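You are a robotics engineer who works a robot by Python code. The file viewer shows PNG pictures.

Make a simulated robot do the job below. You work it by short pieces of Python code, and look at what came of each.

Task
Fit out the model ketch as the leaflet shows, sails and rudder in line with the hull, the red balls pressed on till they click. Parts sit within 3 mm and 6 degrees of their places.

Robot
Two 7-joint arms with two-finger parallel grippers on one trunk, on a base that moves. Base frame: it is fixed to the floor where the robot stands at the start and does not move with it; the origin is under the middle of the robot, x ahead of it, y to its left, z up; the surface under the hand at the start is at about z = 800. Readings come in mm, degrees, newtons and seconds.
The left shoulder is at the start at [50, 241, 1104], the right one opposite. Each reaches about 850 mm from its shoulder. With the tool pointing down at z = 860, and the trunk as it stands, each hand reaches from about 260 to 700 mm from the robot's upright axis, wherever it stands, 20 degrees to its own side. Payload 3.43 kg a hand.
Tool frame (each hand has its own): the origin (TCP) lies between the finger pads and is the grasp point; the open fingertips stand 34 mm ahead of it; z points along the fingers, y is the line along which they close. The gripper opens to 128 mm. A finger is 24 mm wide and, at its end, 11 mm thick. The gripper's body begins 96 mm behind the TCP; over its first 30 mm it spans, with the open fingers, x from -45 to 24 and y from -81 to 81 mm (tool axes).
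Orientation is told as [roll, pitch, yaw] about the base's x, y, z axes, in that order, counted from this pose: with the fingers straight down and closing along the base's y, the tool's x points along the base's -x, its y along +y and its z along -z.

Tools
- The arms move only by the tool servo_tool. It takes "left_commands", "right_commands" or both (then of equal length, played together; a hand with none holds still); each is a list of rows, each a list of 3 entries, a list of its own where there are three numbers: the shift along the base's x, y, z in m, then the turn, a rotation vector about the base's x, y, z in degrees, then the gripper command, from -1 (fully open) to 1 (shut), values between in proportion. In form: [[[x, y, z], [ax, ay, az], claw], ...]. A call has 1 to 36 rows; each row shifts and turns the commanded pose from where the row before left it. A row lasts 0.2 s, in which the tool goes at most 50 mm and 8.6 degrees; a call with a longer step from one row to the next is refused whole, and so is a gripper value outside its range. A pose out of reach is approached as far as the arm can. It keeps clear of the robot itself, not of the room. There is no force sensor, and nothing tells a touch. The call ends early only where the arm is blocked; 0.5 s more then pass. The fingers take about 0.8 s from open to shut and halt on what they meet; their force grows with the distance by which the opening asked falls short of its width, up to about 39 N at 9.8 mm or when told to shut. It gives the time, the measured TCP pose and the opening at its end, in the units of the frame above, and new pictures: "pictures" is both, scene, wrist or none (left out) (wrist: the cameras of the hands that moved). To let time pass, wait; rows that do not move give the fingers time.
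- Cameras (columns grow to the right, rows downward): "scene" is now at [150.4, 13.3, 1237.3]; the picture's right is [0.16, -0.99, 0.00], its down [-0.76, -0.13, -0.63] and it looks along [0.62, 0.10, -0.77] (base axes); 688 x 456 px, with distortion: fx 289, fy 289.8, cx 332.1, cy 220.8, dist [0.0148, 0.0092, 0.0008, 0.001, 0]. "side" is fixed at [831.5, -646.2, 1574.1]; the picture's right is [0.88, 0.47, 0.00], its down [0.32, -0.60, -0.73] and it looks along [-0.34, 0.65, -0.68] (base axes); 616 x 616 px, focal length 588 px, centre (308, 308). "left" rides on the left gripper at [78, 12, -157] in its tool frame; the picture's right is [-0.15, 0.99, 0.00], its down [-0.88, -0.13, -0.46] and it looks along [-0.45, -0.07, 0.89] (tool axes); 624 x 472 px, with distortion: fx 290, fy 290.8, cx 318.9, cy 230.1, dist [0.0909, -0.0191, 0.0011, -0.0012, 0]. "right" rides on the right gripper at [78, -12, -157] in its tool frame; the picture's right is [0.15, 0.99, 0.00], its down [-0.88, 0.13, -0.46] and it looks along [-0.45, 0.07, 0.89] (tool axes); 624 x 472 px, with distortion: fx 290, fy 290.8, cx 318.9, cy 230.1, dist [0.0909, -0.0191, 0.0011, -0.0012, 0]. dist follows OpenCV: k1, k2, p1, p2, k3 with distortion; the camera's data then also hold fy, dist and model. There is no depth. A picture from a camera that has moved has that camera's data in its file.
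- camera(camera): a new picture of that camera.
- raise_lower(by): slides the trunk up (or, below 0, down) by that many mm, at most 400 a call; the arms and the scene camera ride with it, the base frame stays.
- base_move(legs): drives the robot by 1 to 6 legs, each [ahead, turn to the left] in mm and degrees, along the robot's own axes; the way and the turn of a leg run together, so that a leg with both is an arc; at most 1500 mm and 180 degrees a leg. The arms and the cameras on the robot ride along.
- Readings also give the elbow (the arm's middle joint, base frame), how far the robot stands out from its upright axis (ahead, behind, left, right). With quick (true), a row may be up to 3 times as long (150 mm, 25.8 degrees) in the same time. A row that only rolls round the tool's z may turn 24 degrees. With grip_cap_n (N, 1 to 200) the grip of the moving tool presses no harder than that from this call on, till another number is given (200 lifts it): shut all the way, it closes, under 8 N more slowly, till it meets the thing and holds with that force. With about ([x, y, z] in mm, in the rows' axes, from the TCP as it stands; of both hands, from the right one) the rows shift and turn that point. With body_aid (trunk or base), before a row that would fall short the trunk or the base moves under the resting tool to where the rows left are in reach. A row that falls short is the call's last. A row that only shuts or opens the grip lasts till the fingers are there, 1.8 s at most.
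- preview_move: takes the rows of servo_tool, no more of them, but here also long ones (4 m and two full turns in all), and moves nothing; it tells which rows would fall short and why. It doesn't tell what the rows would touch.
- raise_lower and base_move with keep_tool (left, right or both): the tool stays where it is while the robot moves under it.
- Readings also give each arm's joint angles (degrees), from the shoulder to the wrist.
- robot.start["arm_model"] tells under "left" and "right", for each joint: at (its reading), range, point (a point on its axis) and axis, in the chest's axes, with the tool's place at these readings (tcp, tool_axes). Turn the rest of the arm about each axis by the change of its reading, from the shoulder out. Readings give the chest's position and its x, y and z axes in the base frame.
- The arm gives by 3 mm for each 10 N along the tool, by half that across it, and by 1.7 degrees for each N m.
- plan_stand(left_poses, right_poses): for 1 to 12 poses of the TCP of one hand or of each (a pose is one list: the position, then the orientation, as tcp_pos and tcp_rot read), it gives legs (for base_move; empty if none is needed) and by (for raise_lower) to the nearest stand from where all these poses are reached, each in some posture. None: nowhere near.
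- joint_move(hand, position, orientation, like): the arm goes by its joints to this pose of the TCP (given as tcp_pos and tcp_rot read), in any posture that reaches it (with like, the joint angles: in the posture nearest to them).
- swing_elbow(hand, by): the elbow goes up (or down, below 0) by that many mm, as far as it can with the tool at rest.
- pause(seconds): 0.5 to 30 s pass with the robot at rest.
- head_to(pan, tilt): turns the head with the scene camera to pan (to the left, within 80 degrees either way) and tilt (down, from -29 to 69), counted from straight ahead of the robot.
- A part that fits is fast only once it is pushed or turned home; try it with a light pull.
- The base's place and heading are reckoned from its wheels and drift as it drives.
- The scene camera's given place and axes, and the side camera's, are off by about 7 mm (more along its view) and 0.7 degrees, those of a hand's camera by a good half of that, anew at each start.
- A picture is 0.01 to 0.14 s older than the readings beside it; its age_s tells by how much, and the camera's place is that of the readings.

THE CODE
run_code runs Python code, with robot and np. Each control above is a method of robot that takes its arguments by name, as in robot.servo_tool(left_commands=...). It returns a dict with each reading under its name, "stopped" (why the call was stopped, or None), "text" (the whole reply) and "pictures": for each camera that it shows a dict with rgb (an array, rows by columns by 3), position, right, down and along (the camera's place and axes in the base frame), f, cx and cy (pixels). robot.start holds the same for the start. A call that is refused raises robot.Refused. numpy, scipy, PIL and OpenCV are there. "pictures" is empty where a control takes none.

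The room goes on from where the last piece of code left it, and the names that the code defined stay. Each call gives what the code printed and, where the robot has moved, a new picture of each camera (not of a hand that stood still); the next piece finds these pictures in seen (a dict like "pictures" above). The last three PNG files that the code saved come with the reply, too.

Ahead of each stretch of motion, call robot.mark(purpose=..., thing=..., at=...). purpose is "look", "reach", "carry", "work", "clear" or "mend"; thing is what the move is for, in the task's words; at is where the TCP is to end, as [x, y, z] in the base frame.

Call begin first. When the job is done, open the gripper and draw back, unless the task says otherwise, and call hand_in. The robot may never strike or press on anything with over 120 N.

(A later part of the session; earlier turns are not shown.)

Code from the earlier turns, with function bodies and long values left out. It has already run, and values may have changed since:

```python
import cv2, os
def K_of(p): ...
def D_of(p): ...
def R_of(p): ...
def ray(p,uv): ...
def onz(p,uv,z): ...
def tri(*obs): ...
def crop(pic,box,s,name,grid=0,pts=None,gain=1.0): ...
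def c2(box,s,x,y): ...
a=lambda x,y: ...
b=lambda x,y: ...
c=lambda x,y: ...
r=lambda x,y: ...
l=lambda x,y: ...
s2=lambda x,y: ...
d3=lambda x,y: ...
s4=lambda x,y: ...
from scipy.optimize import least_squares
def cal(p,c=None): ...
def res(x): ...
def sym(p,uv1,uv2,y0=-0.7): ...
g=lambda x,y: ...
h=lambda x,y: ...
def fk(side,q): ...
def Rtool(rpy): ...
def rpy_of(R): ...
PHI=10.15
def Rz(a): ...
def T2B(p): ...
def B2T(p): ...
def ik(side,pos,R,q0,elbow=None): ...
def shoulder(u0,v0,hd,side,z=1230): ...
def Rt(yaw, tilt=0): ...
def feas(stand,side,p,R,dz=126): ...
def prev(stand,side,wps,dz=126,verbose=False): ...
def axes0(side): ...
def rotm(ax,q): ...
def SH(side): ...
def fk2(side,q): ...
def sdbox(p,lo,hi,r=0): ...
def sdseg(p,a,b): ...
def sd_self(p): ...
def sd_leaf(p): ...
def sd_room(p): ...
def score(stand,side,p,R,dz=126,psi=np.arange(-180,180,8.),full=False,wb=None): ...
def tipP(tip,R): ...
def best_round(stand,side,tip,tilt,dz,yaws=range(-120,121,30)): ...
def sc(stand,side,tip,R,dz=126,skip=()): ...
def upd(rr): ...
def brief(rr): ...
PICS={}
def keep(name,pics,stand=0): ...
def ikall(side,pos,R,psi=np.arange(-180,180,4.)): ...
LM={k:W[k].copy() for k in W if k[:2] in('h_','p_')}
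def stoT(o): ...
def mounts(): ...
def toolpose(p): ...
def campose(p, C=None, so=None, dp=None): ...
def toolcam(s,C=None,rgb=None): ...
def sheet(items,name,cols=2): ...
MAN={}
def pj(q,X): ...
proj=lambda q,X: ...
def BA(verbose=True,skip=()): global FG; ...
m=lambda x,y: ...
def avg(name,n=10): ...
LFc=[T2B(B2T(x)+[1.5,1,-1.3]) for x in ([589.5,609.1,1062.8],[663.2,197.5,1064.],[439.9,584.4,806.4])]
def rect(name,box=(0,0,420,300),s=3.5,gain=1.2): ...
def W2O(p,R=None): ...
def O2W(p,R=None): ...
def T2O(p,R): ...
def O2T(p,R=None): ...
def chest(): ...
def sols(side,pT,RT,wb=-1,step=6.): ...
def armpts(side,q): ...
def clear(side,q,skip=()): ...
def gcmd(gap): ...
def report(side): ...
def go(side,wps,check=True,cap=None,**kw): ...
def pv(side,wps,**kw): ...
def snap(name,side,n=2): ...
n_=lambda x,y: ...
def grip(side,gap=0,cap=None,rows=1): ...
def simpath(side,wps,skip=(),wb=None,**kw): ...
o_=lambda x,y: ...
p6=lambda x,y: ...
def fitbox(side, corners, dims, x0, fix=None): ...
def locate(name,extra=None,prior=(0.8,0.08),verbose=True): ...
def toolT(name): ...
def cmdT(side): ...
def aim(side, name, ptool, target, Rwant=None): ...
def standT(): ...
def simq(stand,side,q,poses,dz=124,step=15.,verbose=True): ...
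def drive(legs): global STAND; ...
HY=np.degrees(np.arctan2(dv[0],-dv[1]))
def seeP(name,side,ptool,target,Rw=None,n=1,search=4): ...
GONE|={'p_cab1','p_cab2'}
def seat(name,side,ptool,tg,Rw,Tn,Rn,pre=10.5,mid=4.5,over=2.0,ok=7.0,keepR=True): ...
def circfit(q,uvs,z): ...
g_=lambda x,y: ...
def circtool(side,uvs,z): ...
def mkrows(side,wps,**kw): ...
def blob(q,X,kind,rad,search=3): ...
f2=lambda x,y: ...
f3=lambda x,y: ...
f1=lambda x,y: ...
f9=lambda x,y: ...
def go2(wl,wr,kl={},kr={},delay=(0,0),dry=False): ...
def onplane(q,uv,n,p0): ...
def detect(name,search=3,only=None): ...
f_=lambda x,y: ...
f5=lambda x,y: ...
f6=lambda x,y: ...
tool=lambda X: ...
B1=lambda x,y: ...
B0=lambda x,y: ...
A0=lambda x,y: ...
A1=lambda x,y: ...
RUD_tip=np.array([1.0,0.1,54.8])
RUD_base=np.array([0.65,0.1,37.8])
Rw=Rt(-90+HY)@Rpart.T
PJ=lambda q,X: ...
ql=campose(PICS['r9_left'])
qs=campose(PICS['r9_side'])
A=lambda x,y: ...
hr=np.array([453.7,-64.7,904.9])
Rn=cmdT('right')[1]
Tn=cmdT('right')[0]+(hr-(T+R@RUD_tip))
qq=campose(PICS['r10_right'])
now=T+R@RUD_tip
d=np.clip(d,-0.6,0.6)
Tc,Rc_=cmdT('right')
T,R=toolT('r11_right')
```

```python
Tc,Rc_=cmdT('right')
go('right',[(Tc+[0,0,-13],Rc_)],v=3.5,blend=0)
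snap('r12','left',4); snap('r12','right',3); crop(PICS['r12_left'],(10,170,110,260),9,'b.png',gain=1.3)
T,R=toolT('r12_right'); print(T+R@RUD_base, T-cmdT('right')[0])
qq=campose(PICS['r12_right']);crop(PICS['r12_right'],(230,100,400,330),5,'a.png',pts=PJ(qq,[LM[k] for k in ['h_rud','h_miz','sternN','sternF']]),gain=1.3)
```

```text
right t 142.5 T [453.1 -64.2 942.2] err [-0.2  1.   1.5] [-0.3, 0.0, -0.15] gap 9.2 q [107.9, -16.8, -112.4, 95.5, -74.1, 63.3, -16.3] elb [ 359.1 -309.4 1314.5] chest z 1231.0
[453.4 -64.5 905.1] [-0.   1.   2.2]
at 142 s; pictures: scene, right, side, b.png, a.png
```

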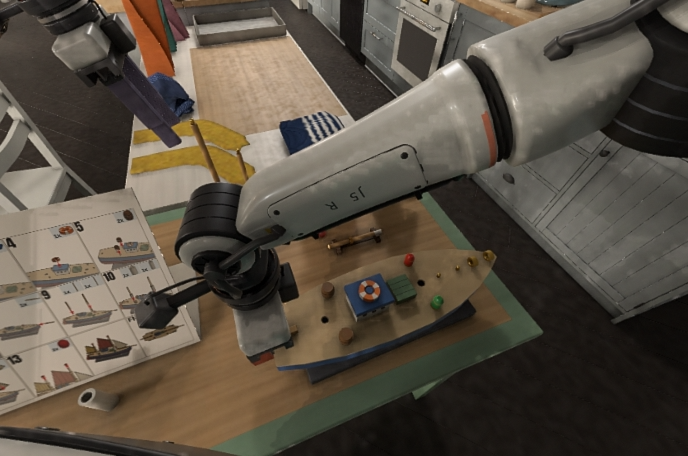

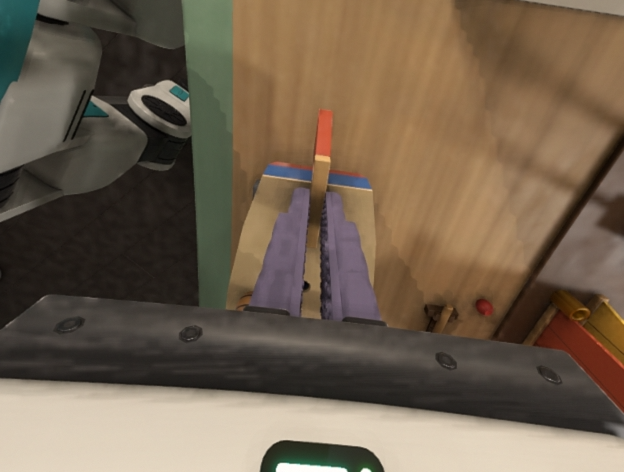

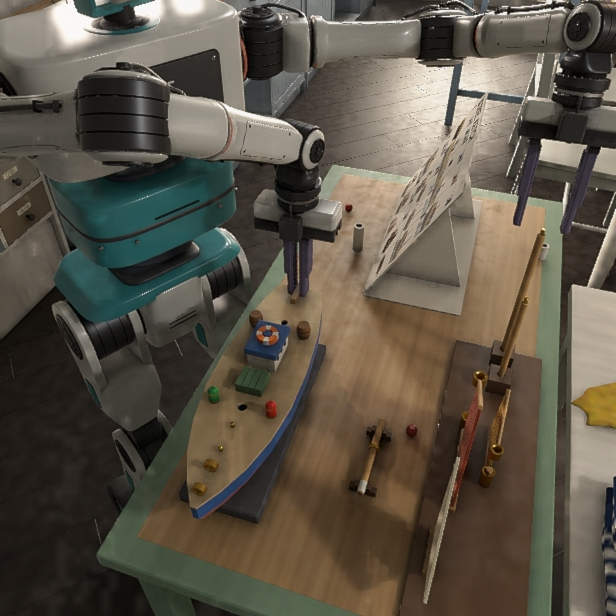

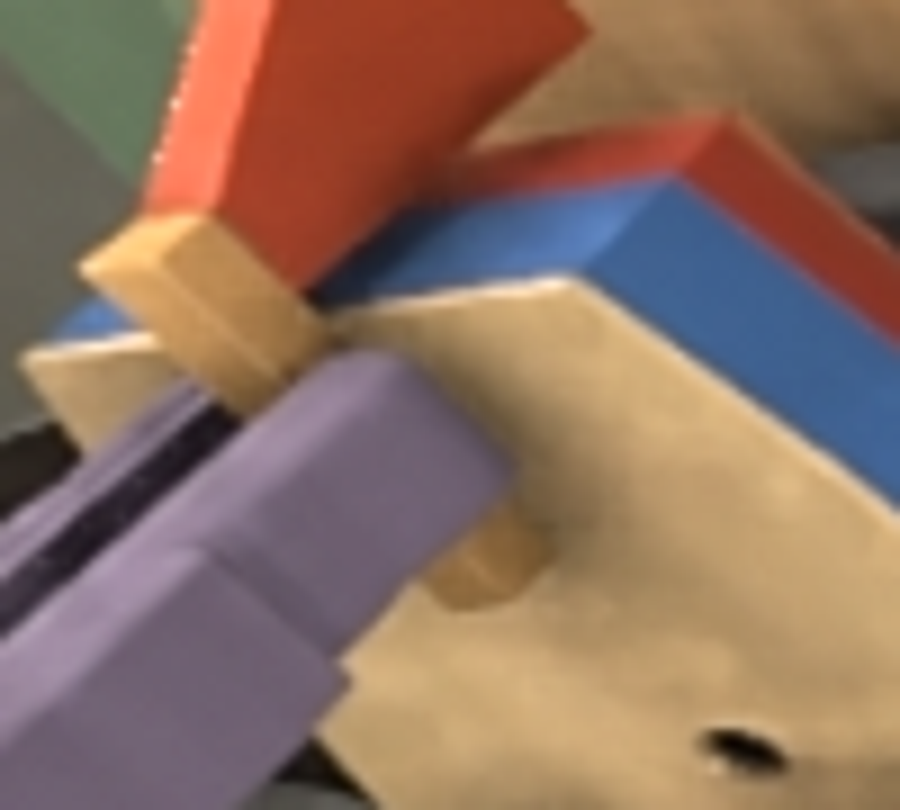

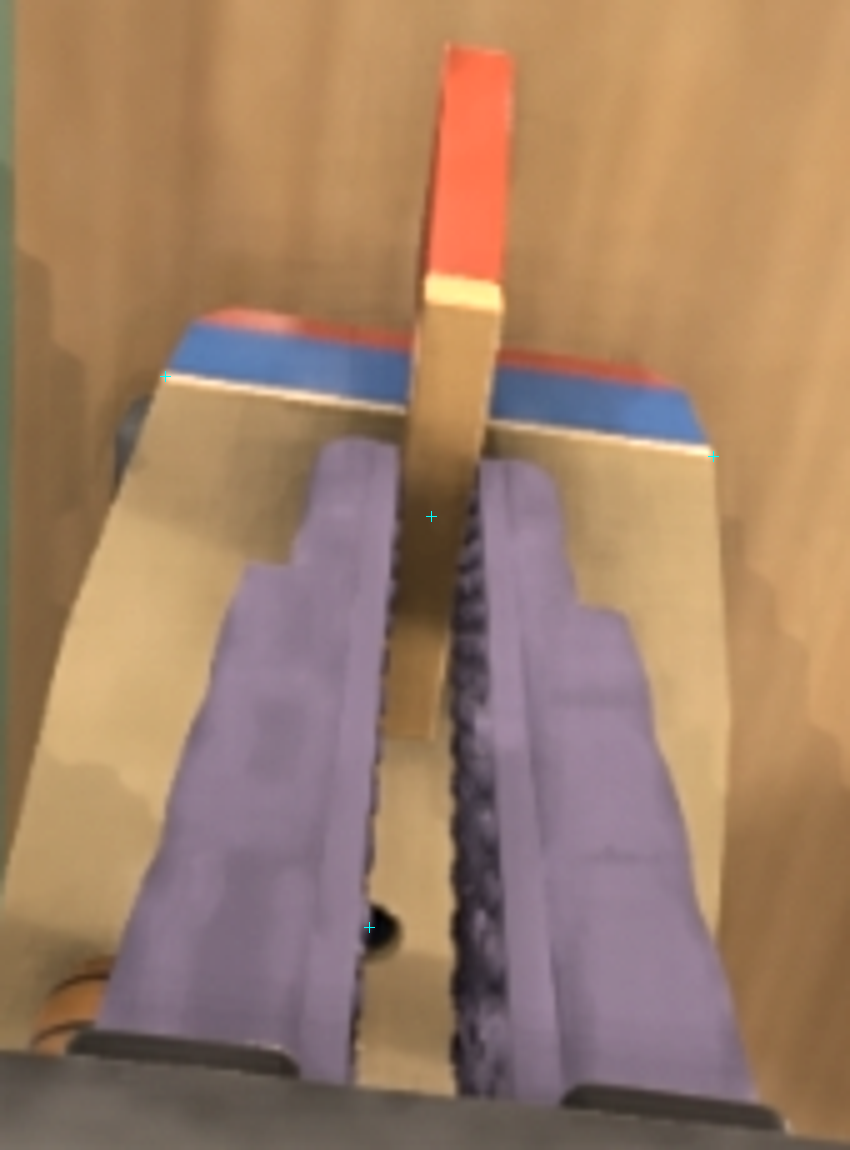

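```python
robot.mark(purpose='clear',thing='rudder',at=W2O(T2B(np.array([453.5,-64.5,1000.]))).tolist())
grip('right',36); GONE.add('h_rud')
snap('r13','right',3)
print(list(PICS.keys()))
qq=campose(PICS['r13_right']);crop(PICS['r13_right'],(230,100,400,330),5,'a.png',pts=PJ(qq,[LM[k] for k in ['h_rud','h_miz','sternN','sternF']]),gain=1.3)
def views(XT,r=40,names=None,minpx=0.0):
    out=[]
    for n,p in PICS.items():
        if names and n not in names: continue
        try: q=campose(p)
        except Exception: continue
        X=T2B(np.array(XT,float)); d=(X-q['position'])@q['along']
        if d<30: continue
        uv=pj(q,X)[0]; h,w=p['rgb'].shape[:2]
        if 10<uv[0]<w-10 and 10<uv[1]<(h-10 if p['cam'] in('side','scene') else 310): out.append((round(float(np.linalg.norm(X-q['position']))),n,np.round(uv).tolist(),np.round(B2T(q['position'])).tolist()))
    return sorted(out)
for o in views((455,-445,915))[:16]: print(o)
print()
for o in views((650,-300,825))[:16]: print(o)
```

```text
right t 143.3 T [453.6 -63.1 942.1] err [0.3 2.1 1.4] [0.0, -0.2, 0.05] gap 36.1 q [107.8, -16.8, -112.5, 95.5, -74.2, 63.0, -16.2] elb [ 358.5 -305.9 1316.7] chest z 1230.9
['s0_scene', 's0_right', 's0_left', 's0_side', 's1_scene', 's1_right', 's1_left', 's1_side', 'h0_scene', 'h0_right', 'h0_left', 'h0_side', 'h1_left', 'h2_left', 'h2_side', 'h3_left', 'h4_left', 'h5_left', 'h6_left', 'h7_left', 'h7_scene', 'h8_left', 'h9_left', 'h10_left', 'w0_scene', 'w0_left', 'w0_right', 'w1_left', 'w2_left', 'w3_left', 'w4_left', 'w5_left', 'w6_left', 'w7_left', 'w8_left', 'w9_left', 'w10_left', 'w11_left', 'w12_left', 'w13a_left', 'w13b_left', 'w14_left', 'w15_left', 'w16_left', 'w17_left', 'w18a_left', 'w18b_left', 'w19_left', 'w20_left', 'w21_left', 'w22a_left', 'w22b_left', 'w23_left',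 'w24_left', 'w25_left', 'w26a_left', 'w26b_left', 'w27_left', 'w28_left', 'g0_scene', 'g0_left', 'g0_right', 'g1_left', 'g2a_left', 'g2b_left', 'r0_right', 'r0_left', 'r1_right', 'r2_right', 'r3_right', 'r4a_right', 'r4b_right', 'r5_left', 'r6_right', 'r6_left', 'r7_right', 'r7_left', 'r8_right', 'r8_left', 'r9_right', 'r9_left', 'r9_side', 'r10_left', 'r10_side', 'r10_right', 'r11_left', 'r11_right', 'r12_left', 'r12_right', 'r13_right']
(231, 'r4b_right', [100.0, 167.0], [377.0, -296.0, 1073.0])
(234, 'r4a_right', [105.0, 164.0], [377.0, -296.0, 1078.0])
(239, 'r3_right', [114.0, 159.0], [376.0, -297.0, 1085.0])
(258, 'r2_right', [127.0, 142.0], [377.0, -293.0, 1108.0])
(272, 'h6_left', [83.0, 234.0], [378.0, -267.0, 1105.0])
(274, 'h7_left', [83.0, 237.0], [377.0, -264.0, 1105.0])
(288, 'h5_left', [107.0, 226.0], [376.0, -266.0, 1126.0])
(303, 'g0_left', [247.0, 299.0], [349.0, -269.0, 1138.0])
(327, 'w14_left', [16.0, 238.0], [376.0, -204.0, 1121.0])
(329, 'w13b_left', [19.0, 237.0], [375.0, -204.0, 1123.0])
(332, 'w13a_left', [25.0, 233.0], [375.0, -203.0, 1129.0])
(336, 'w12_left', [32.0, 229.0], [376.0, -203.0, 1135.0])
(338, 'w11_left', [35.0, 231.0], [375.0, -203.0, 1136.0])
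(429, 'r8_left', [34.0, 43.0], [523.0, -25.0, 974.0])
(430, 'r6_left', [36.0, 43.0], [524.0, -25.0, 974.0])
(430, 'r7_left', [35.0, 43.0], [524.0, -25.0, 974.0])

(195, 'r1_right', [526.0, 168.0], [556.0, -393.0, 968.0])
(237, 'r0_right', [478.0, 145.0], [544.0, -389.0, 1018.0])
(342, 'h10_left', [535.0, 165.0], [467.0, -201.0, 1096.0])
(347, 'h9_left', [531.0, 164.0], [467.0, -201.0, 1102.0])
(358, 'h8_left', [518.0, 162.0], [467.0, -198.0, 1115.0])
(369, 'r4b_right', [349.0, 258.0], [377.0, -296.0, 1073.0])
(372, 'r4a_right', [349.0, 256.0], [377.0, -296.0, 1078.0])
(373, 'w8_left', [516.0, 223.0], [465.0, -137.0, 1105.0])
(376, 'w7_left', [513.0, 221.0], [465.0, -138.0, 1110.0])
(378, 'r3_right', [349.0, 252.0], [376.0, -297.0, 1085.0])
(378, 'w22b_left', [474.0, 272.0], [505.0, -81.0, 1098.0])
(378, 'w4_left', [507.0, 220.0], [467.0, -138.0, 1113.0])
(381, 'w5_left', [508.0, 221.0], [465.0, -137.0, 1115.0])
(381, 'w6_left', [508.0, 221.0], [465.0, -137.0, 1115.0])
(382, 'w22a_left', [472.0, 269.0], [506.0, -81.0, 1103.0])
(384, 'w3_left', [510.0, 212.0], [466.0, -136.0, 1119.0])
at 143 s; pictures: scene, right, side, a.png
```

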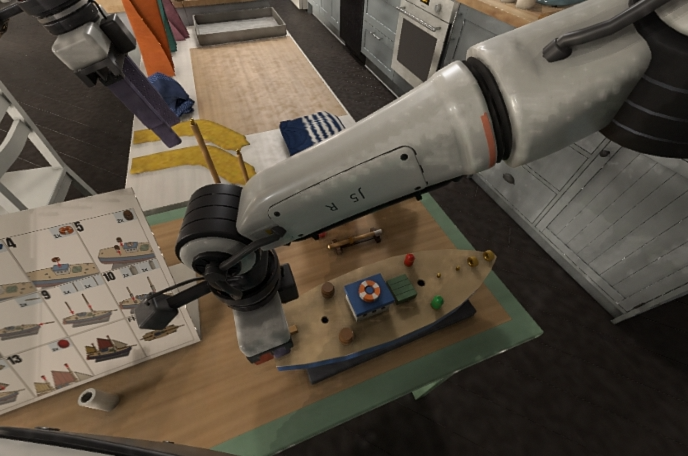

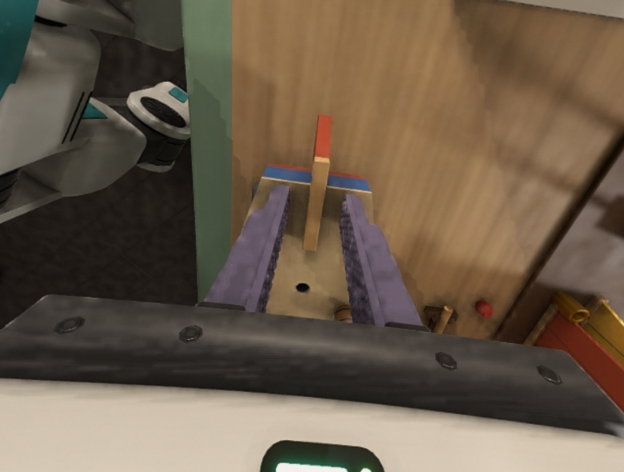

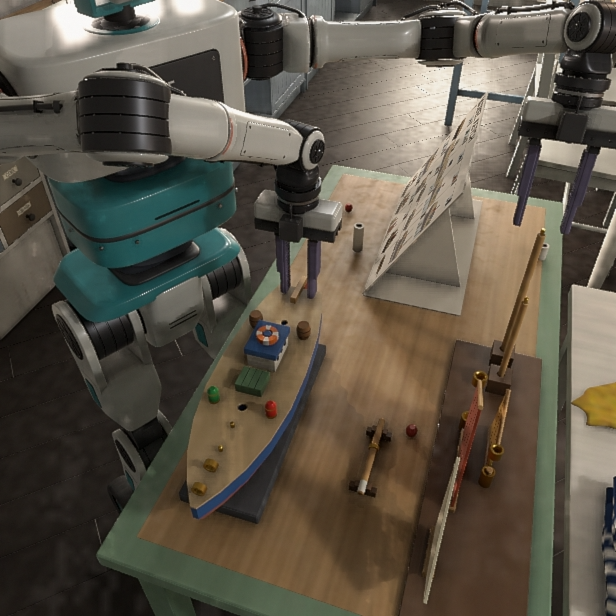

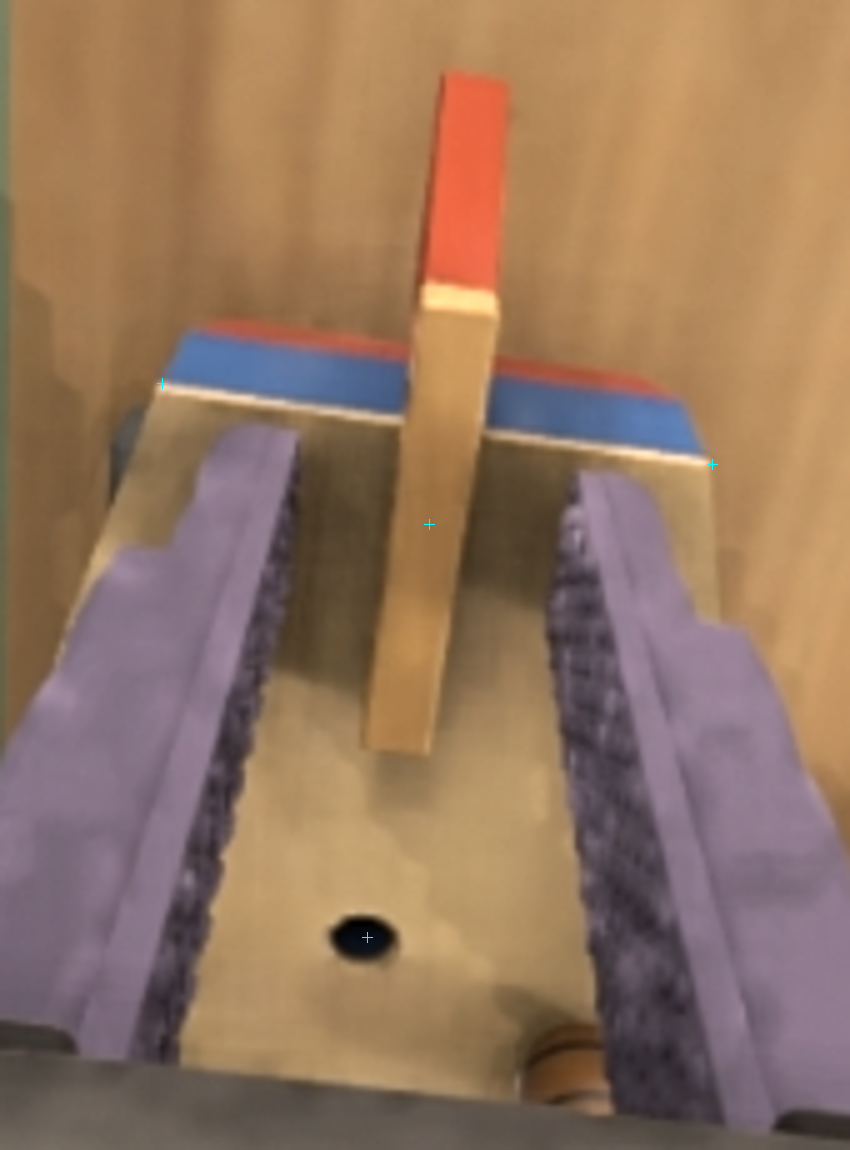

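```python
snap('r13','left',6); snap('r13','side',6)
sheet([crop(PICS['r12_left'],(10,160,110,260),7,None,gain=1.3),crop(PICS['r13_left'],(10,160,110,260),7,None,gain=1.3)],'b.png')
crop(PICS['r13_side'],(270,265,330,315),14,'c.png',gain=1.3)
MAN['r13_right']={'sternN':(A(162,384),0.4),'sternF':(A(711,462),0.4),'h_miz':(A(364,938),0.25)}; locate('r13_right')
qq=campose(PICS['r13_right'])
for nm,uv,zs in [('aft top L',A(418,308),(916,917)),('aft top R',A(498,316),(916,917)),('front L',A(366,748),(917,919)),('front R',A(430,753),(917,919)),('blade L',A(444,72),(836,)),('blade R',A(508,82),(836,))]:
    print(nm,[np.round(B2T(onz(qq,uv,z)),1).tolist() for z in zs])
```

```text
r13_right dp [0.28, -0.04, -0.21, 0.01, -0.0, 0.03] n 3 max res 1.1
aft top L [[448.0, -31.5, 916.0], [448.0, -31.3, 917.0]]
aft top R [[457.9, -31.0, 916.0], [457.9, -30.8, 917.0]]
front L [[449.4, -95.2, 917.0], [449.3, -93.9, 919.0]]
front R [[458.6, -94.7, 917.0], [458.4, -93.4, 919.0]]
blade L [[448.5, -14.4, 836.0]]
blade R [[459.2, -14.3, 836.0]]
at 143 s; pictures: b.png, c.png
```

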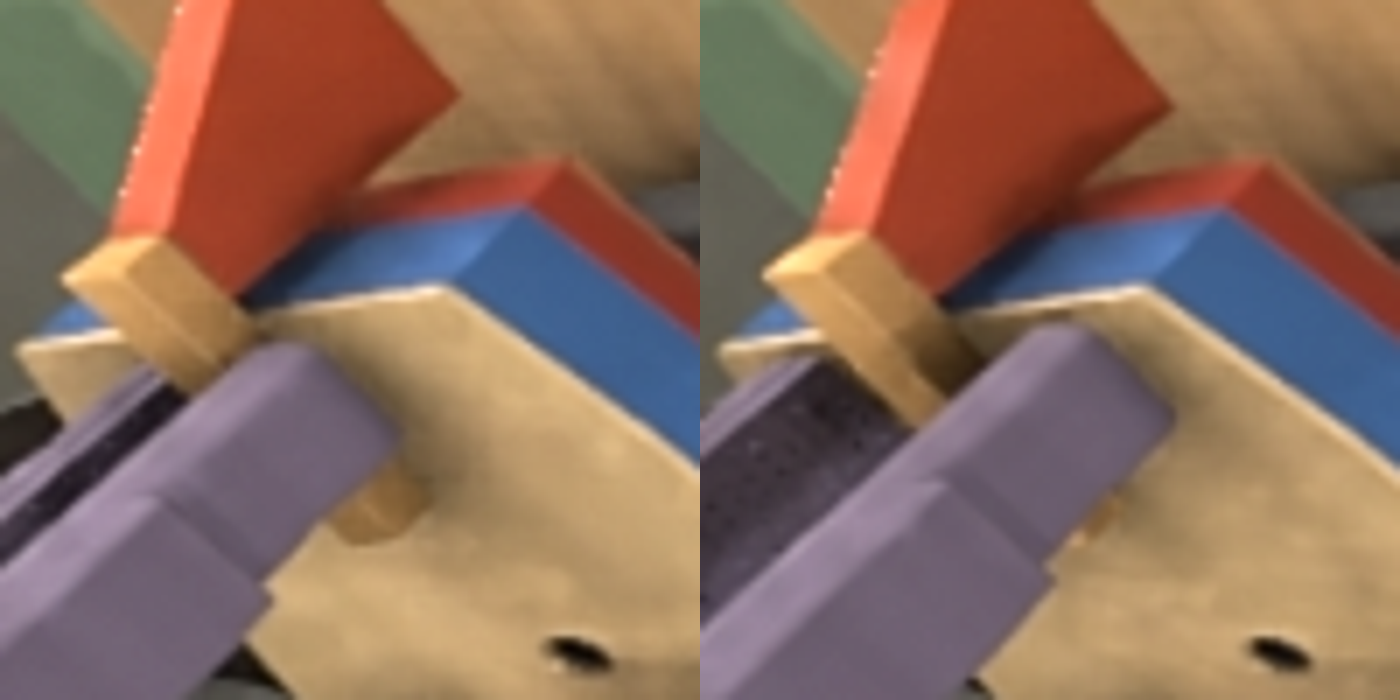

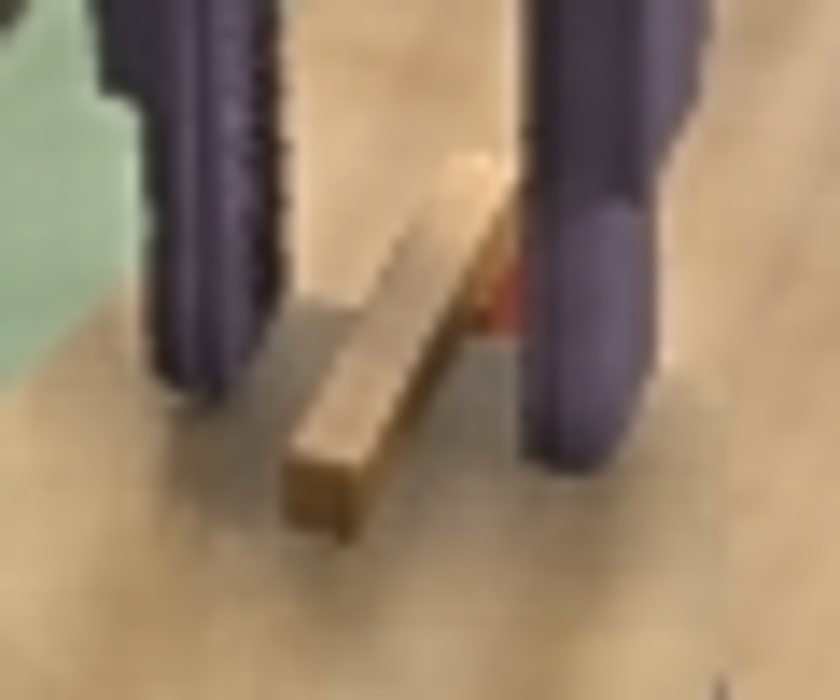

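```python
sheet([crop(PICS['r4b_right'],(50,125,160,205),7,None,gain=1.2),crop(PICS['r2_right'],(80,100,190,180),7,None,gain=1.2),crop(PICS['h6_left'],(35,195,145,275),7,None,gain=1.2),crop(PICS['r13_side'],(175,440,245,520),7,None,gain=1.2)],'a.png')
crop(PICS['r1_right'],(400,90,624,260),6,'b.png',gain=1.2)
best=None
for n in PICS:
    if n.startswith(('w0_scene','g0_scene','s1_scene')): pass
crop(PICS['r8_left'],(0,0,100,70),10,'c.png',gain=1.2)
```

```text
at 143 s; pictures: a.png, b.png, c.png
```

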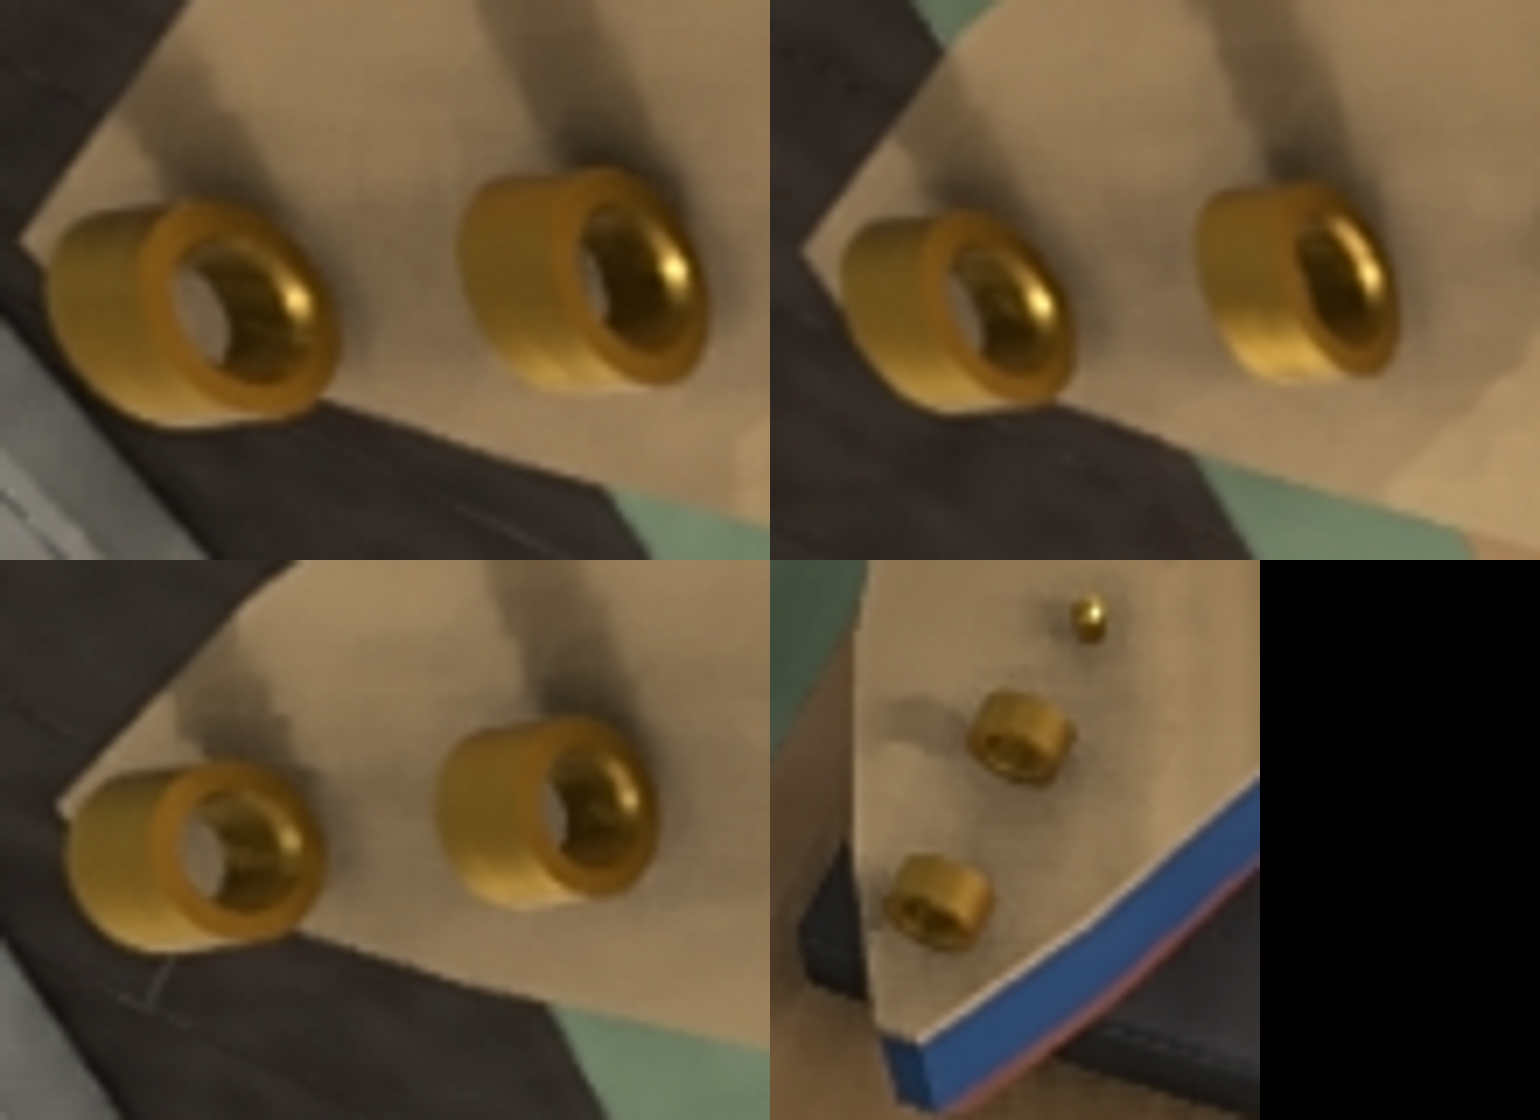

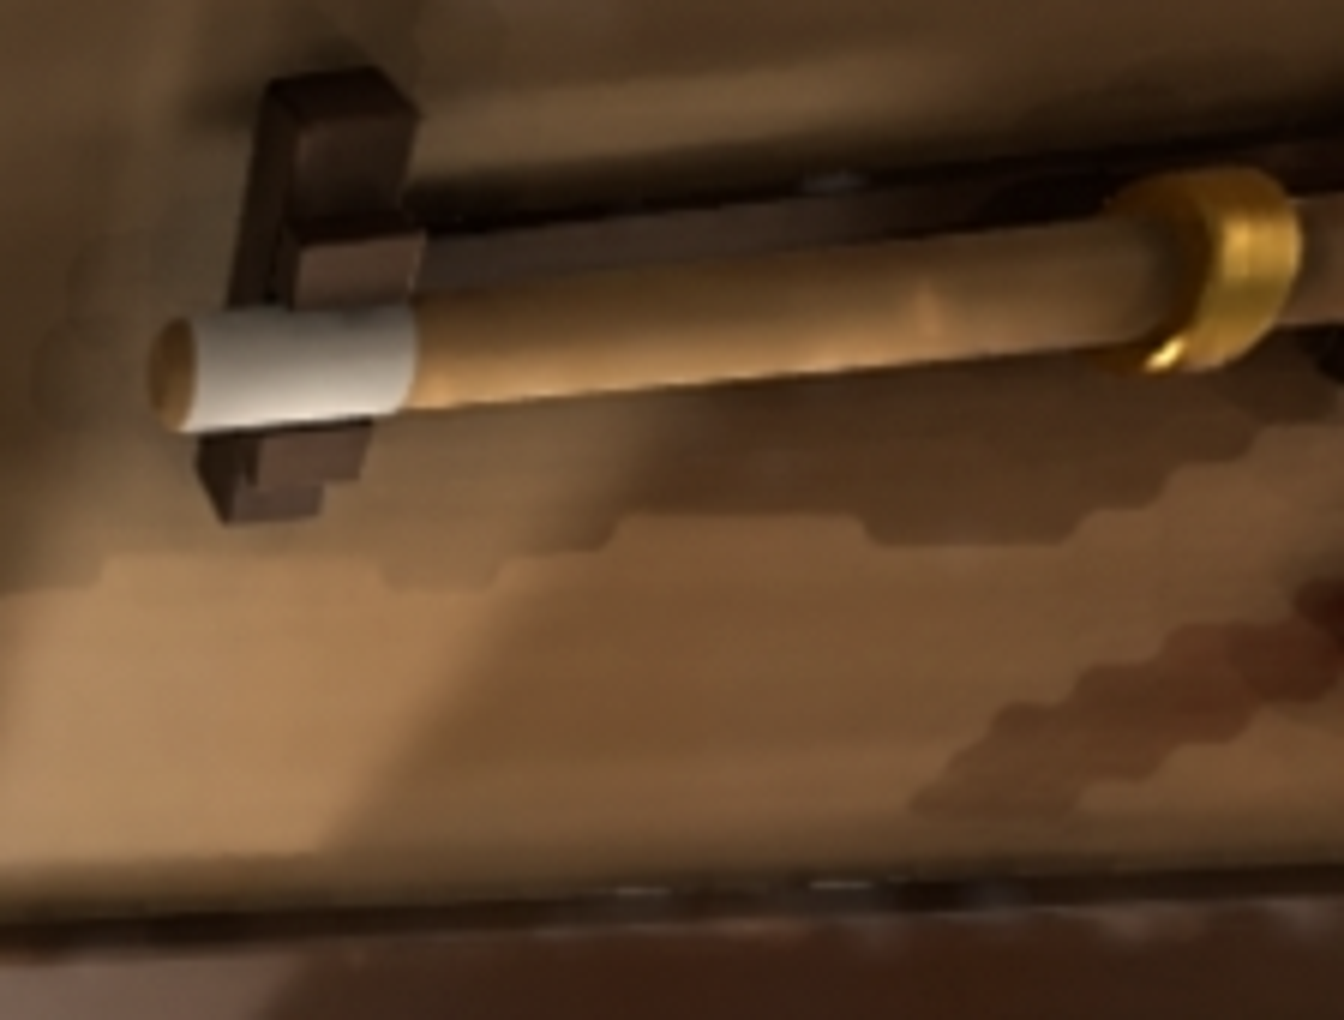

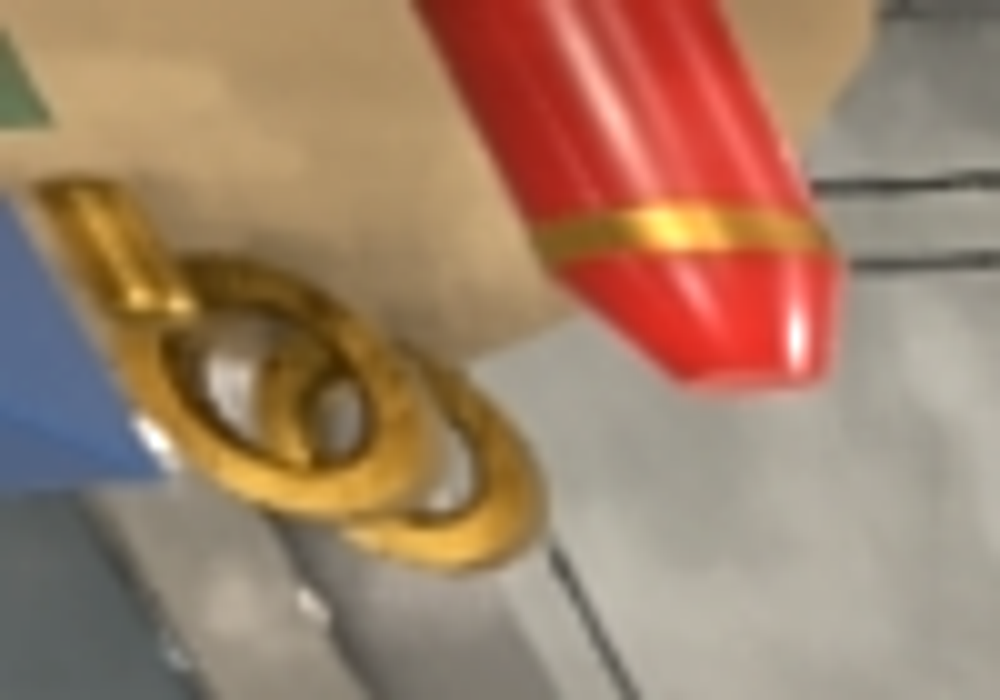

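```python
EV=Rz(HY)@np.array([0,1.,0]); EU=Rz(HY)@np.array([1.,0,0]); EZ=np.array([0,0,1.])
def circ3(c,r,e1,e2,n=120):
    t=np.linspace(0,2*np.pi,n,endpoint=False)[:,None]; return np.array(c)+r*(np.cos(t)*e1+np.sin(t)*e2)
def PT(q,XT): return pj(q,np.atleast_2d(XT)@Rz(PHI).T)
def dcurve(uvc,uv):
    a=uvc; b=np.roll(uvc,-1,0); out=[]
    for p in uv:
        t=np.clip(((p-a)*(b-a)).sum(1)/((b-a)**2).sum(1),0,1); f=a+t[:,None]*(b-a); d=np.linalg.norm(f-p,axis=1); i=d.argmin(); e=(b-a)[i]; out.append(d[i]*np.sign(e[0]*(p-f[i])[1]-e[1]*(p-f[i])[0]))
    return np.array(out)
print(np.allclose(T2B(np.array([1.,2,3])),Rz(PHI)@[1,2,3]))
RO={'r4b_right':((50,125),(0,0),{'Fa':[(200,201),(250,210),(300,255),(330,305),(342,350),(325,398),(280,416),(220,405),(165,350),(138,290),(145,240)],'Ff':[(47,290),(55,245),(90,213),(70,360),(120,412),(170,428)],'Aa':[(600,167),(650,185),(690,250),(711,320),(700,365),(665,385),(620,370),(575,310),(552,240),(565,190)],'Af':[(458,260),(465,210),(500,178),(475,320),(510,370),(550,390)]}),
'r2_right':((80,100),(770,0),{'Fa':[(965,210),(1020,238),(1060,295),(1076,350),(1060,398),(1025,407),(965,375),(922,310),(918,255)],'Ff':[(840,285),(850,240),(880,218),(860,350),(905,402)],'Aa':[(1310,180),(1355,205),(1388,270),(1400,330),(1385,370),(1355,378),(1305,335),(1275,265),(1280,205)],'Af':[(1197,250),(1205,210),(1212,315),(1250,370)]}),
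'h6_left':((35,195),(0,560),{'Fa':[(225,762),(285,780),(318,820),(326,860),(310,912),(255,942),(190,925),(150,860),(165,795)],'Ff':[(65,860),(80,805),(120,772),(80,910),(125,947)],'Aa':[(580,716),(630,738),(658,800),(648,865),(605,897),(550,880),(520,815),(535,745)],'Af':[(435,810),(448,760),(450,865),(490,903)]}),
'r13_side':((175,440),(770,560),{'Ff':[(886,905),(900,932),(945,950),(975,940)],'Fa':[(930,854),(975,868),(995,900)],'Af':[(967,740),(985,768),(1025,785),(1055,778)],'Aa':[(1012,690),(1055,703),(1075,735)]})}
def ringmodel(x):
    c=lambda v:np.array([x[0],-445,x[1]])+EV*(v+445)
    return {'Fa':circ3(c(x[3]),x[2],EU,EZ),'Ff':circ3(c(x[3]-x[5]),x[2],EU,EZ),'Aa':circ3(c(x[4]),x[2],EU,EZ),'Af':circ3(c(x[4]-x[5]),x[2],EU,EZ)}
QS={n:campose(PICS[n]) for n in RO}
def fr_(x):
    M=ringmodel(x); out=[]
    for n,(o,off,D) in RO.items():
        for k,pts in D.items(): out.append(dcurve(PT(QS[n],M[k]),np.array([c2(o,7,a-off[0],b-off[1]) for a,b in pts])))
    return np.concatenate(out)
s=least_squares(fr_,[455.4,915,10,-455,-420,10],loss='soft_l1',f_scale=0.4); print(np.round(s.x,2).tolist(),np.round(s.fun.std(),2)); RING=s.x
s2=least_squares(lambda y:fr_(np.r_[455.35,y]),s.x[1:],loss='soft_l1',f_scale=0.4); print(np.round(s2.x,2).tolist(),np.round(s2.fun.std(),2))
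# inner mouth
inn=[(180,265),(215,237),(270,255),(310,310),(305,372),(265,383),(205,345)]
Pn=np.array([B2T(onplane(QS['r4b_right'],c2((50,125),7,*p),T2B(EV),T2B(np.array([455.4,RING[3],915])))) for p in inn]); print(np.round(np.hypot(Pn[:,0]-RING[0],Pn[:,2]-RING[1]),1))
sheet([crop(PICS['r0_right'],(400,90,580,200),6,None,gain=1.3),crop(PICS['r8_right'],(330,70,440,170),7,None,gain=1.2),crop(PICS['r13_side'],(335,410,425,505),7,None,gain=1.2),crop(PICS['h10_left'],(480,100,600,220),6,None,gain=1.2)],'a.png')
```

```text
True
[455.45, 914.71, 9.25, -455.49, -420.45, 7.89] 0.35
[914.86, 9.24, -455.33, -420.33, 7.89] 0.36
[6.  6.3 6.4 6.7 6.9 6.1 5.2]
at 143 s; pictures: none, as the robot has not moved
```

View a.png

```text
The path a.png is not an absolute path, it should start with `/`. Maybe you meant /a.png?
```

```python
print(os.getcwd())
crop(PICS['r0_right'],(400,90,580,200),7,'b1.png',gain=1.3)
sheet([crop(PICS['r8_right'],(330,70,440,170),7,None,gain=1.2),crop(PICS['r13_side'],(335,410,425,505),7,None,gain=1.2)],'b2.png')
crop(PICS['g0_scene'],(0,0,688,456),1,'b3.png')
```

```text
/workdir/runs/start0
at 143 s; pictures: b1.png, b2.png, b3.png
```

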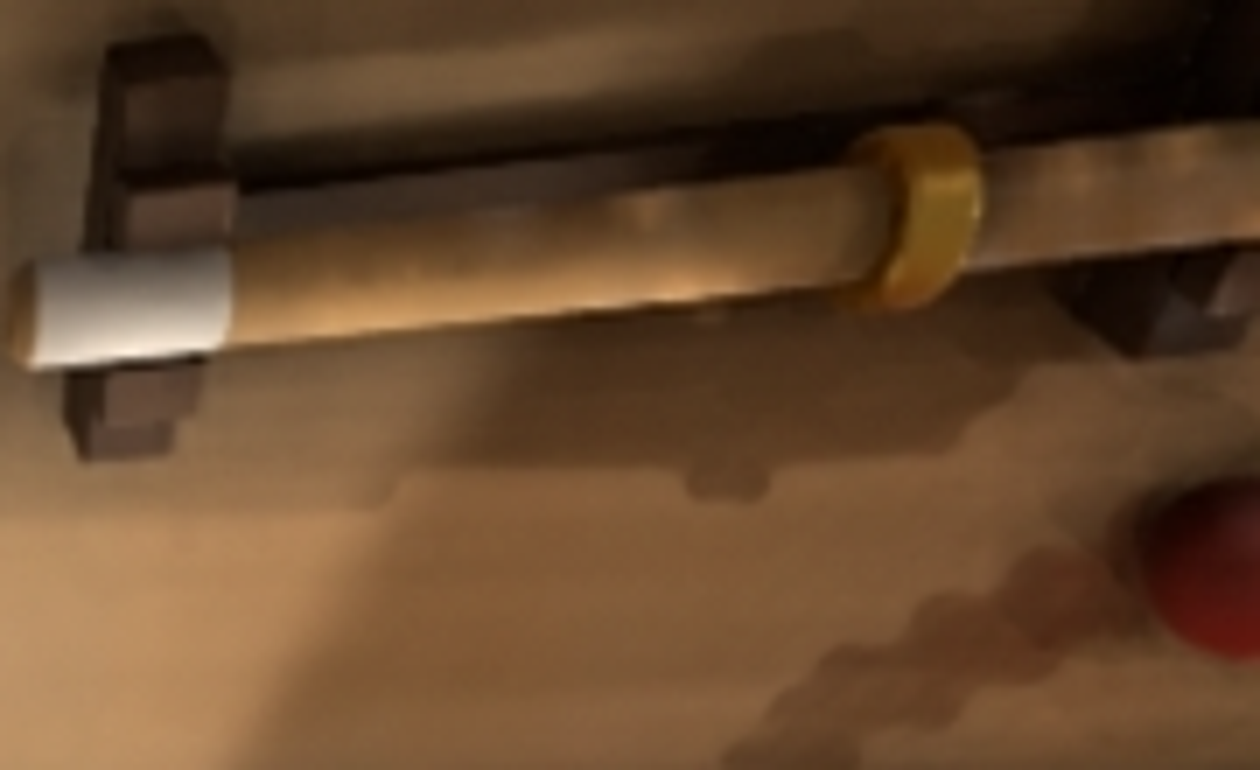

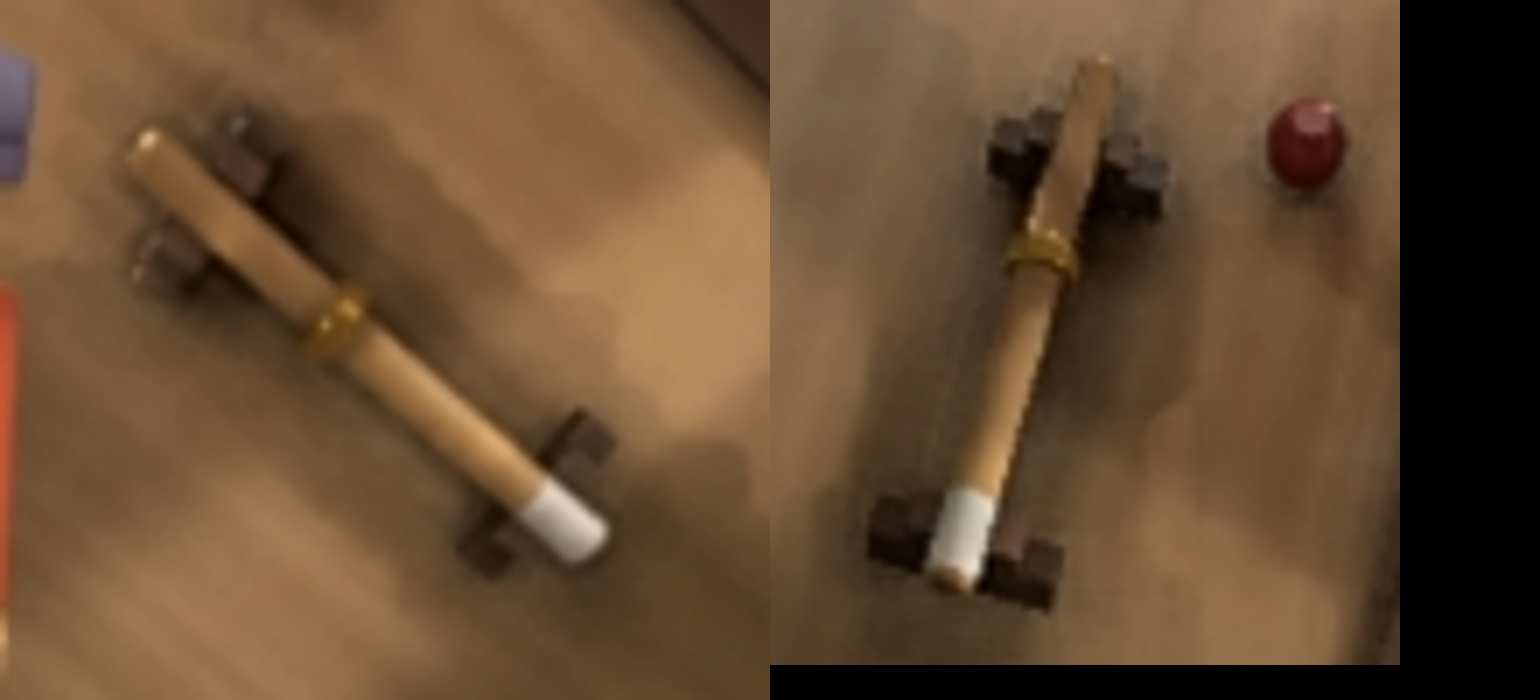

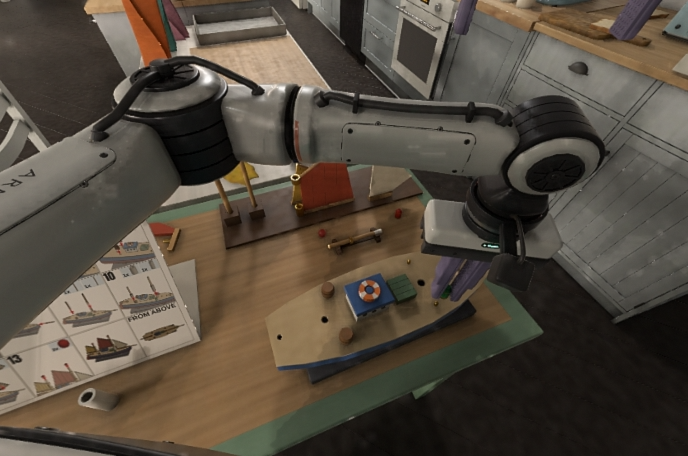

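```python
def rayT(q,uv):
    o,d=ray(q,uv); d=B2T(d); return B2T(o),d/np.linalg.norm(d)
def linedist(o,d,p,a):
    n=np.cross(d,a); n/=np.linalg.norm(n); return abs((o-p)@n)
def along(o,d,p,a):
    M=np.array([[a@a,-a@d],[a@d,-d@d]]); t=np.linalg.solve(M,[(o-p)@a,(o-p)@d]); return t[0]
BS={'r1_right':[c2((400,90),6,*p) for p in [(200,316),(300,306),(600,273),(900,243),(1080,221),(200,431),(440,407),(700,383),(1000,353)]],
    'r0_right':[c2((400,90),7,*p) for p in [(50,259),(200,247),(600,197),(800,174),(1050,146),(1240,121),(50,368),(200,352),(500,319),(700,298),(1050,264),(1240,243)]],
    'r8_right':[c2((330,70),7,*p) for p in [(548,479),(604,523),(520,517),(570,563),(200,168),(165,203),(450,398),(420,437)]],
    'r13_side':[c2((335,410),7,p[0]-770,p[1]) for p in [(946,490),(995,498),(930,560),(982,565),(990,370),(1033,375),(1062,130),(1108,130)]]}
RY=[(rayT(campose(PICS[n]),uv),n) for n in BS for uv in BS[n]]
def ax(x): 
    a=np.array([x[2],1,x[3]]); return np.array([x[0],-300,x[1]]),a/np.linalg.norm(a)
f=lambda x:np.r_[[(linedist(o,d,*ax(x))-x[4])*300/np.linalg.norm(o-ax(x)[0]) for (o,d),n in RY],x[3]/0.003]
s=least_squares(f,[650,822,0,0,5],loss='soft_l1',f_scale=0.4); print(np.round(s.x,3).tolist(),np.round(s.fun,1)); p0,a0=ax(s.x)
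for n,nm,uv in [('r1_right','tip',c2((400,90),6,172,375)),('r0_right','tip',c2((400,90),7,22,314)),('r8_right','tip',c2((330,70),7,592,546)),('r8_right','heel',c2((330,70),7,137,143)),('r13_side','heel',c2((335,410),7,1101-770,60)),('r13_side','tip',c2((335,410),7,952-770,580)),('r8_right','collar',c2((330,70),7,338,322)),('r1_right','collar F face',c2((400,90),6,1150,275)),('r1_right','collar A',c2((400,90),6,1225,266)),('r8_right','cradle a',c2((330,70),7,205,215)),('r8_right','cradle f',c2((330,70),7,540,492))]:
    o,d=rayT(campose(PICS[n]),uv); print(n,nm,np.round(p0+a0*along(o,d,p0,a0),1))
print([n for n in PICS if 'left' in n and n[0] in 'sh'][:5])
sc_={}
for n in PICS:
    q=campose(PICS[n]); ex=(LFc[1]-LFc[0]);ex/=np.linalg.norm(ex); ey=LFc[2]-LFc[0]; ey/=np.linalg.norm(ey)
    X=LFc[0]+140*ex+160*ey; d=(X-q['position'])@q['along']
    if d>30:
        uv=pj(q,X)[0]
        if 20<uv[0]<600 and 20<uv[1]<(430 if 'scene' in n else 290): sc_[n]=round(np.linalg.norm(X-q['position']))
print(sorted(sc_.items(),key=lambda t:t[1])[:12])
```

```text
[4278.063, 1742.497, -0.11, 0.0, 3608.259] [ 1.7  1.2 -0.  -1.4 -2.  -3.8 -4.9 -6.3 -7.6  5.4  4.7  3.5  2.8  2.   1.4  1.8  1.2  0.1 -0.7 -2.2 -2.9  0.3  0.2 -0.5 -0.7  1.2  0.6  0.5 -0.3 -0.4 -0.1
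 -0.4 -0.1 -0.2 -0.  -0.   0.1  0.1]
r1_right tip [4217.6  252.4 1742.7]
r0_right tip [4229.1  146.9 1742.7]
r8_right tip [4199.5  417.7 1742.8]
r8_right heel [4216.5  262.3 1742.7]
r13_side heel [4300.9 -508.7 1742.4]
r13_side tip [4302.6 -523.7 1742.4]
r8_right collar [4210.2  319.2 1742.7]
r1_right collar F face [4152.4  847.7 1742.9]
r1_right collar A [4147.6  890.9 1742.9]
r8_right cradle a [4214.3  282.6 1742.7]
r8_right cradle f [4202.5  390.  1742.8]
['s0_left', 's1_left', 'h0_left', 'h1_left', 'h2_left']
[('w24_left', 231), ('s0_left', 475), ('s1_left', 581), ('r7_right', 643), ('r8_right', 643), ('s0_scene', 664), ('r2_right', 714), ('s1_scene', 730), ('w0_scene', 733), ('s0_side', 1315), ('s1_side', 1315), ('h0_side', 1315)]
at 143 s; pictures: none, as the robot has not moved
```

```python
X,e=tri((campose(PICS['r1_right']),c2((400,90),6,172,375)),(campose(PICS['r8_right']),c2((330,70),7,592,546)),(campose(PICS['r13_side']),c2((335,410),7,952-770,580))); print(B2T(X),e)
X2,e=tri((campose(PICS['r8_right']),c2((330,70),7,137,143)),(campose(PICS['r13_side']),c2((335,410),7,1101-770,60))); print(B2T(X2),e)
tp_,hl_=B2T(X),B2T(X2); sl_=(hl_[0]-tp_[0])/(hl_[1]-tp_[1])
s=least_squares(f,[tp_[0]+sl_*(-300-tp_[1]),tp_[2],sl_,0,5],loss='soft_l1',f_scale=0.4); print(np.round(s.x,3).tolist(),np.round(s.fun,1)); p0,a0=ax(s.x)
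for n,nm,uv in [('r1_right','tip',c2((400,90),6,172,375)),('r0_right','tip',c2((400,90),7,22,314)),('r8_right','tip',c2((330,70),7,592,546)),('r8_right','heel',c2((330,70),7,137,143)),('r13_side','heel',c2((335,410),7,1101-770,60)),('r13_side','tip',c2((335,410),7,952-770,580)),('r8_right','collar',c2((330,70),7,338,322)),('r1_right','collar F face',c2((400,90),6,1150,275)),('r1_right','collar A',c2((400,90),6,1225,266)),('r8_right','cradle a',c2((330,70),7,205,215)),('r8_right','cradle f',c2((330,70),7,540,492))]:
    o,d=rayT(campose(PICS[n]),uv); print(n,nm,np.round(p0+a0*along(o,d,p0,a0),1))
rect('w24_left',s=3.5).save('a.png'); rect('s0_left',s=3.5).save('b.png')
```

```text
[ 639.2 -347.7  816.7] [0.1 0.3 0.3]
[ 640.4 -212.5  816.7] [0. 0.]
[639.479, 818.581, 0.019, 0.0, 5.043] [ 0.1  0.2  0.6  0.5  0.9 -0.3 -0.7 -0.7 -1.1 -0.8 -1.2 -0.5 -0.4 -0.4 -0.1  0.9  0.8  0.4  0.3  0.6  0.5 -0.3  0.2 -0.1  0.1 -0.8  0.3 -1.   0.7  0.1 -0.2
 -0.3  0.3 -0.4 -0.1 -0.3  0.1  0. ]
r1_right tip [ 638.6 -348.4  818.6]
r0_right tip [ 638.5 -349.2  818.6]
r8_right tip [ 638.6 -347.   818.6]
r8_right heel [ 641.2 -212.3  818.6]
r13_side heel [ 641.1 -214.   818.6]
r13_side tip [ 638.6 -348.6  818.6]
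r8_right collar [ 640.1 -269.   818.6]
r1_right collar F face [ 640.  -271.9  818.6]
r1_right collar A [ 640.1 -266.7  818.6]
r8_right cradle a [ 640.8 -232.4  818.6]
r8_right cradle f [ 638.9 -329.1  818.6]
at 143 s; pictures: a.png, b.png
```

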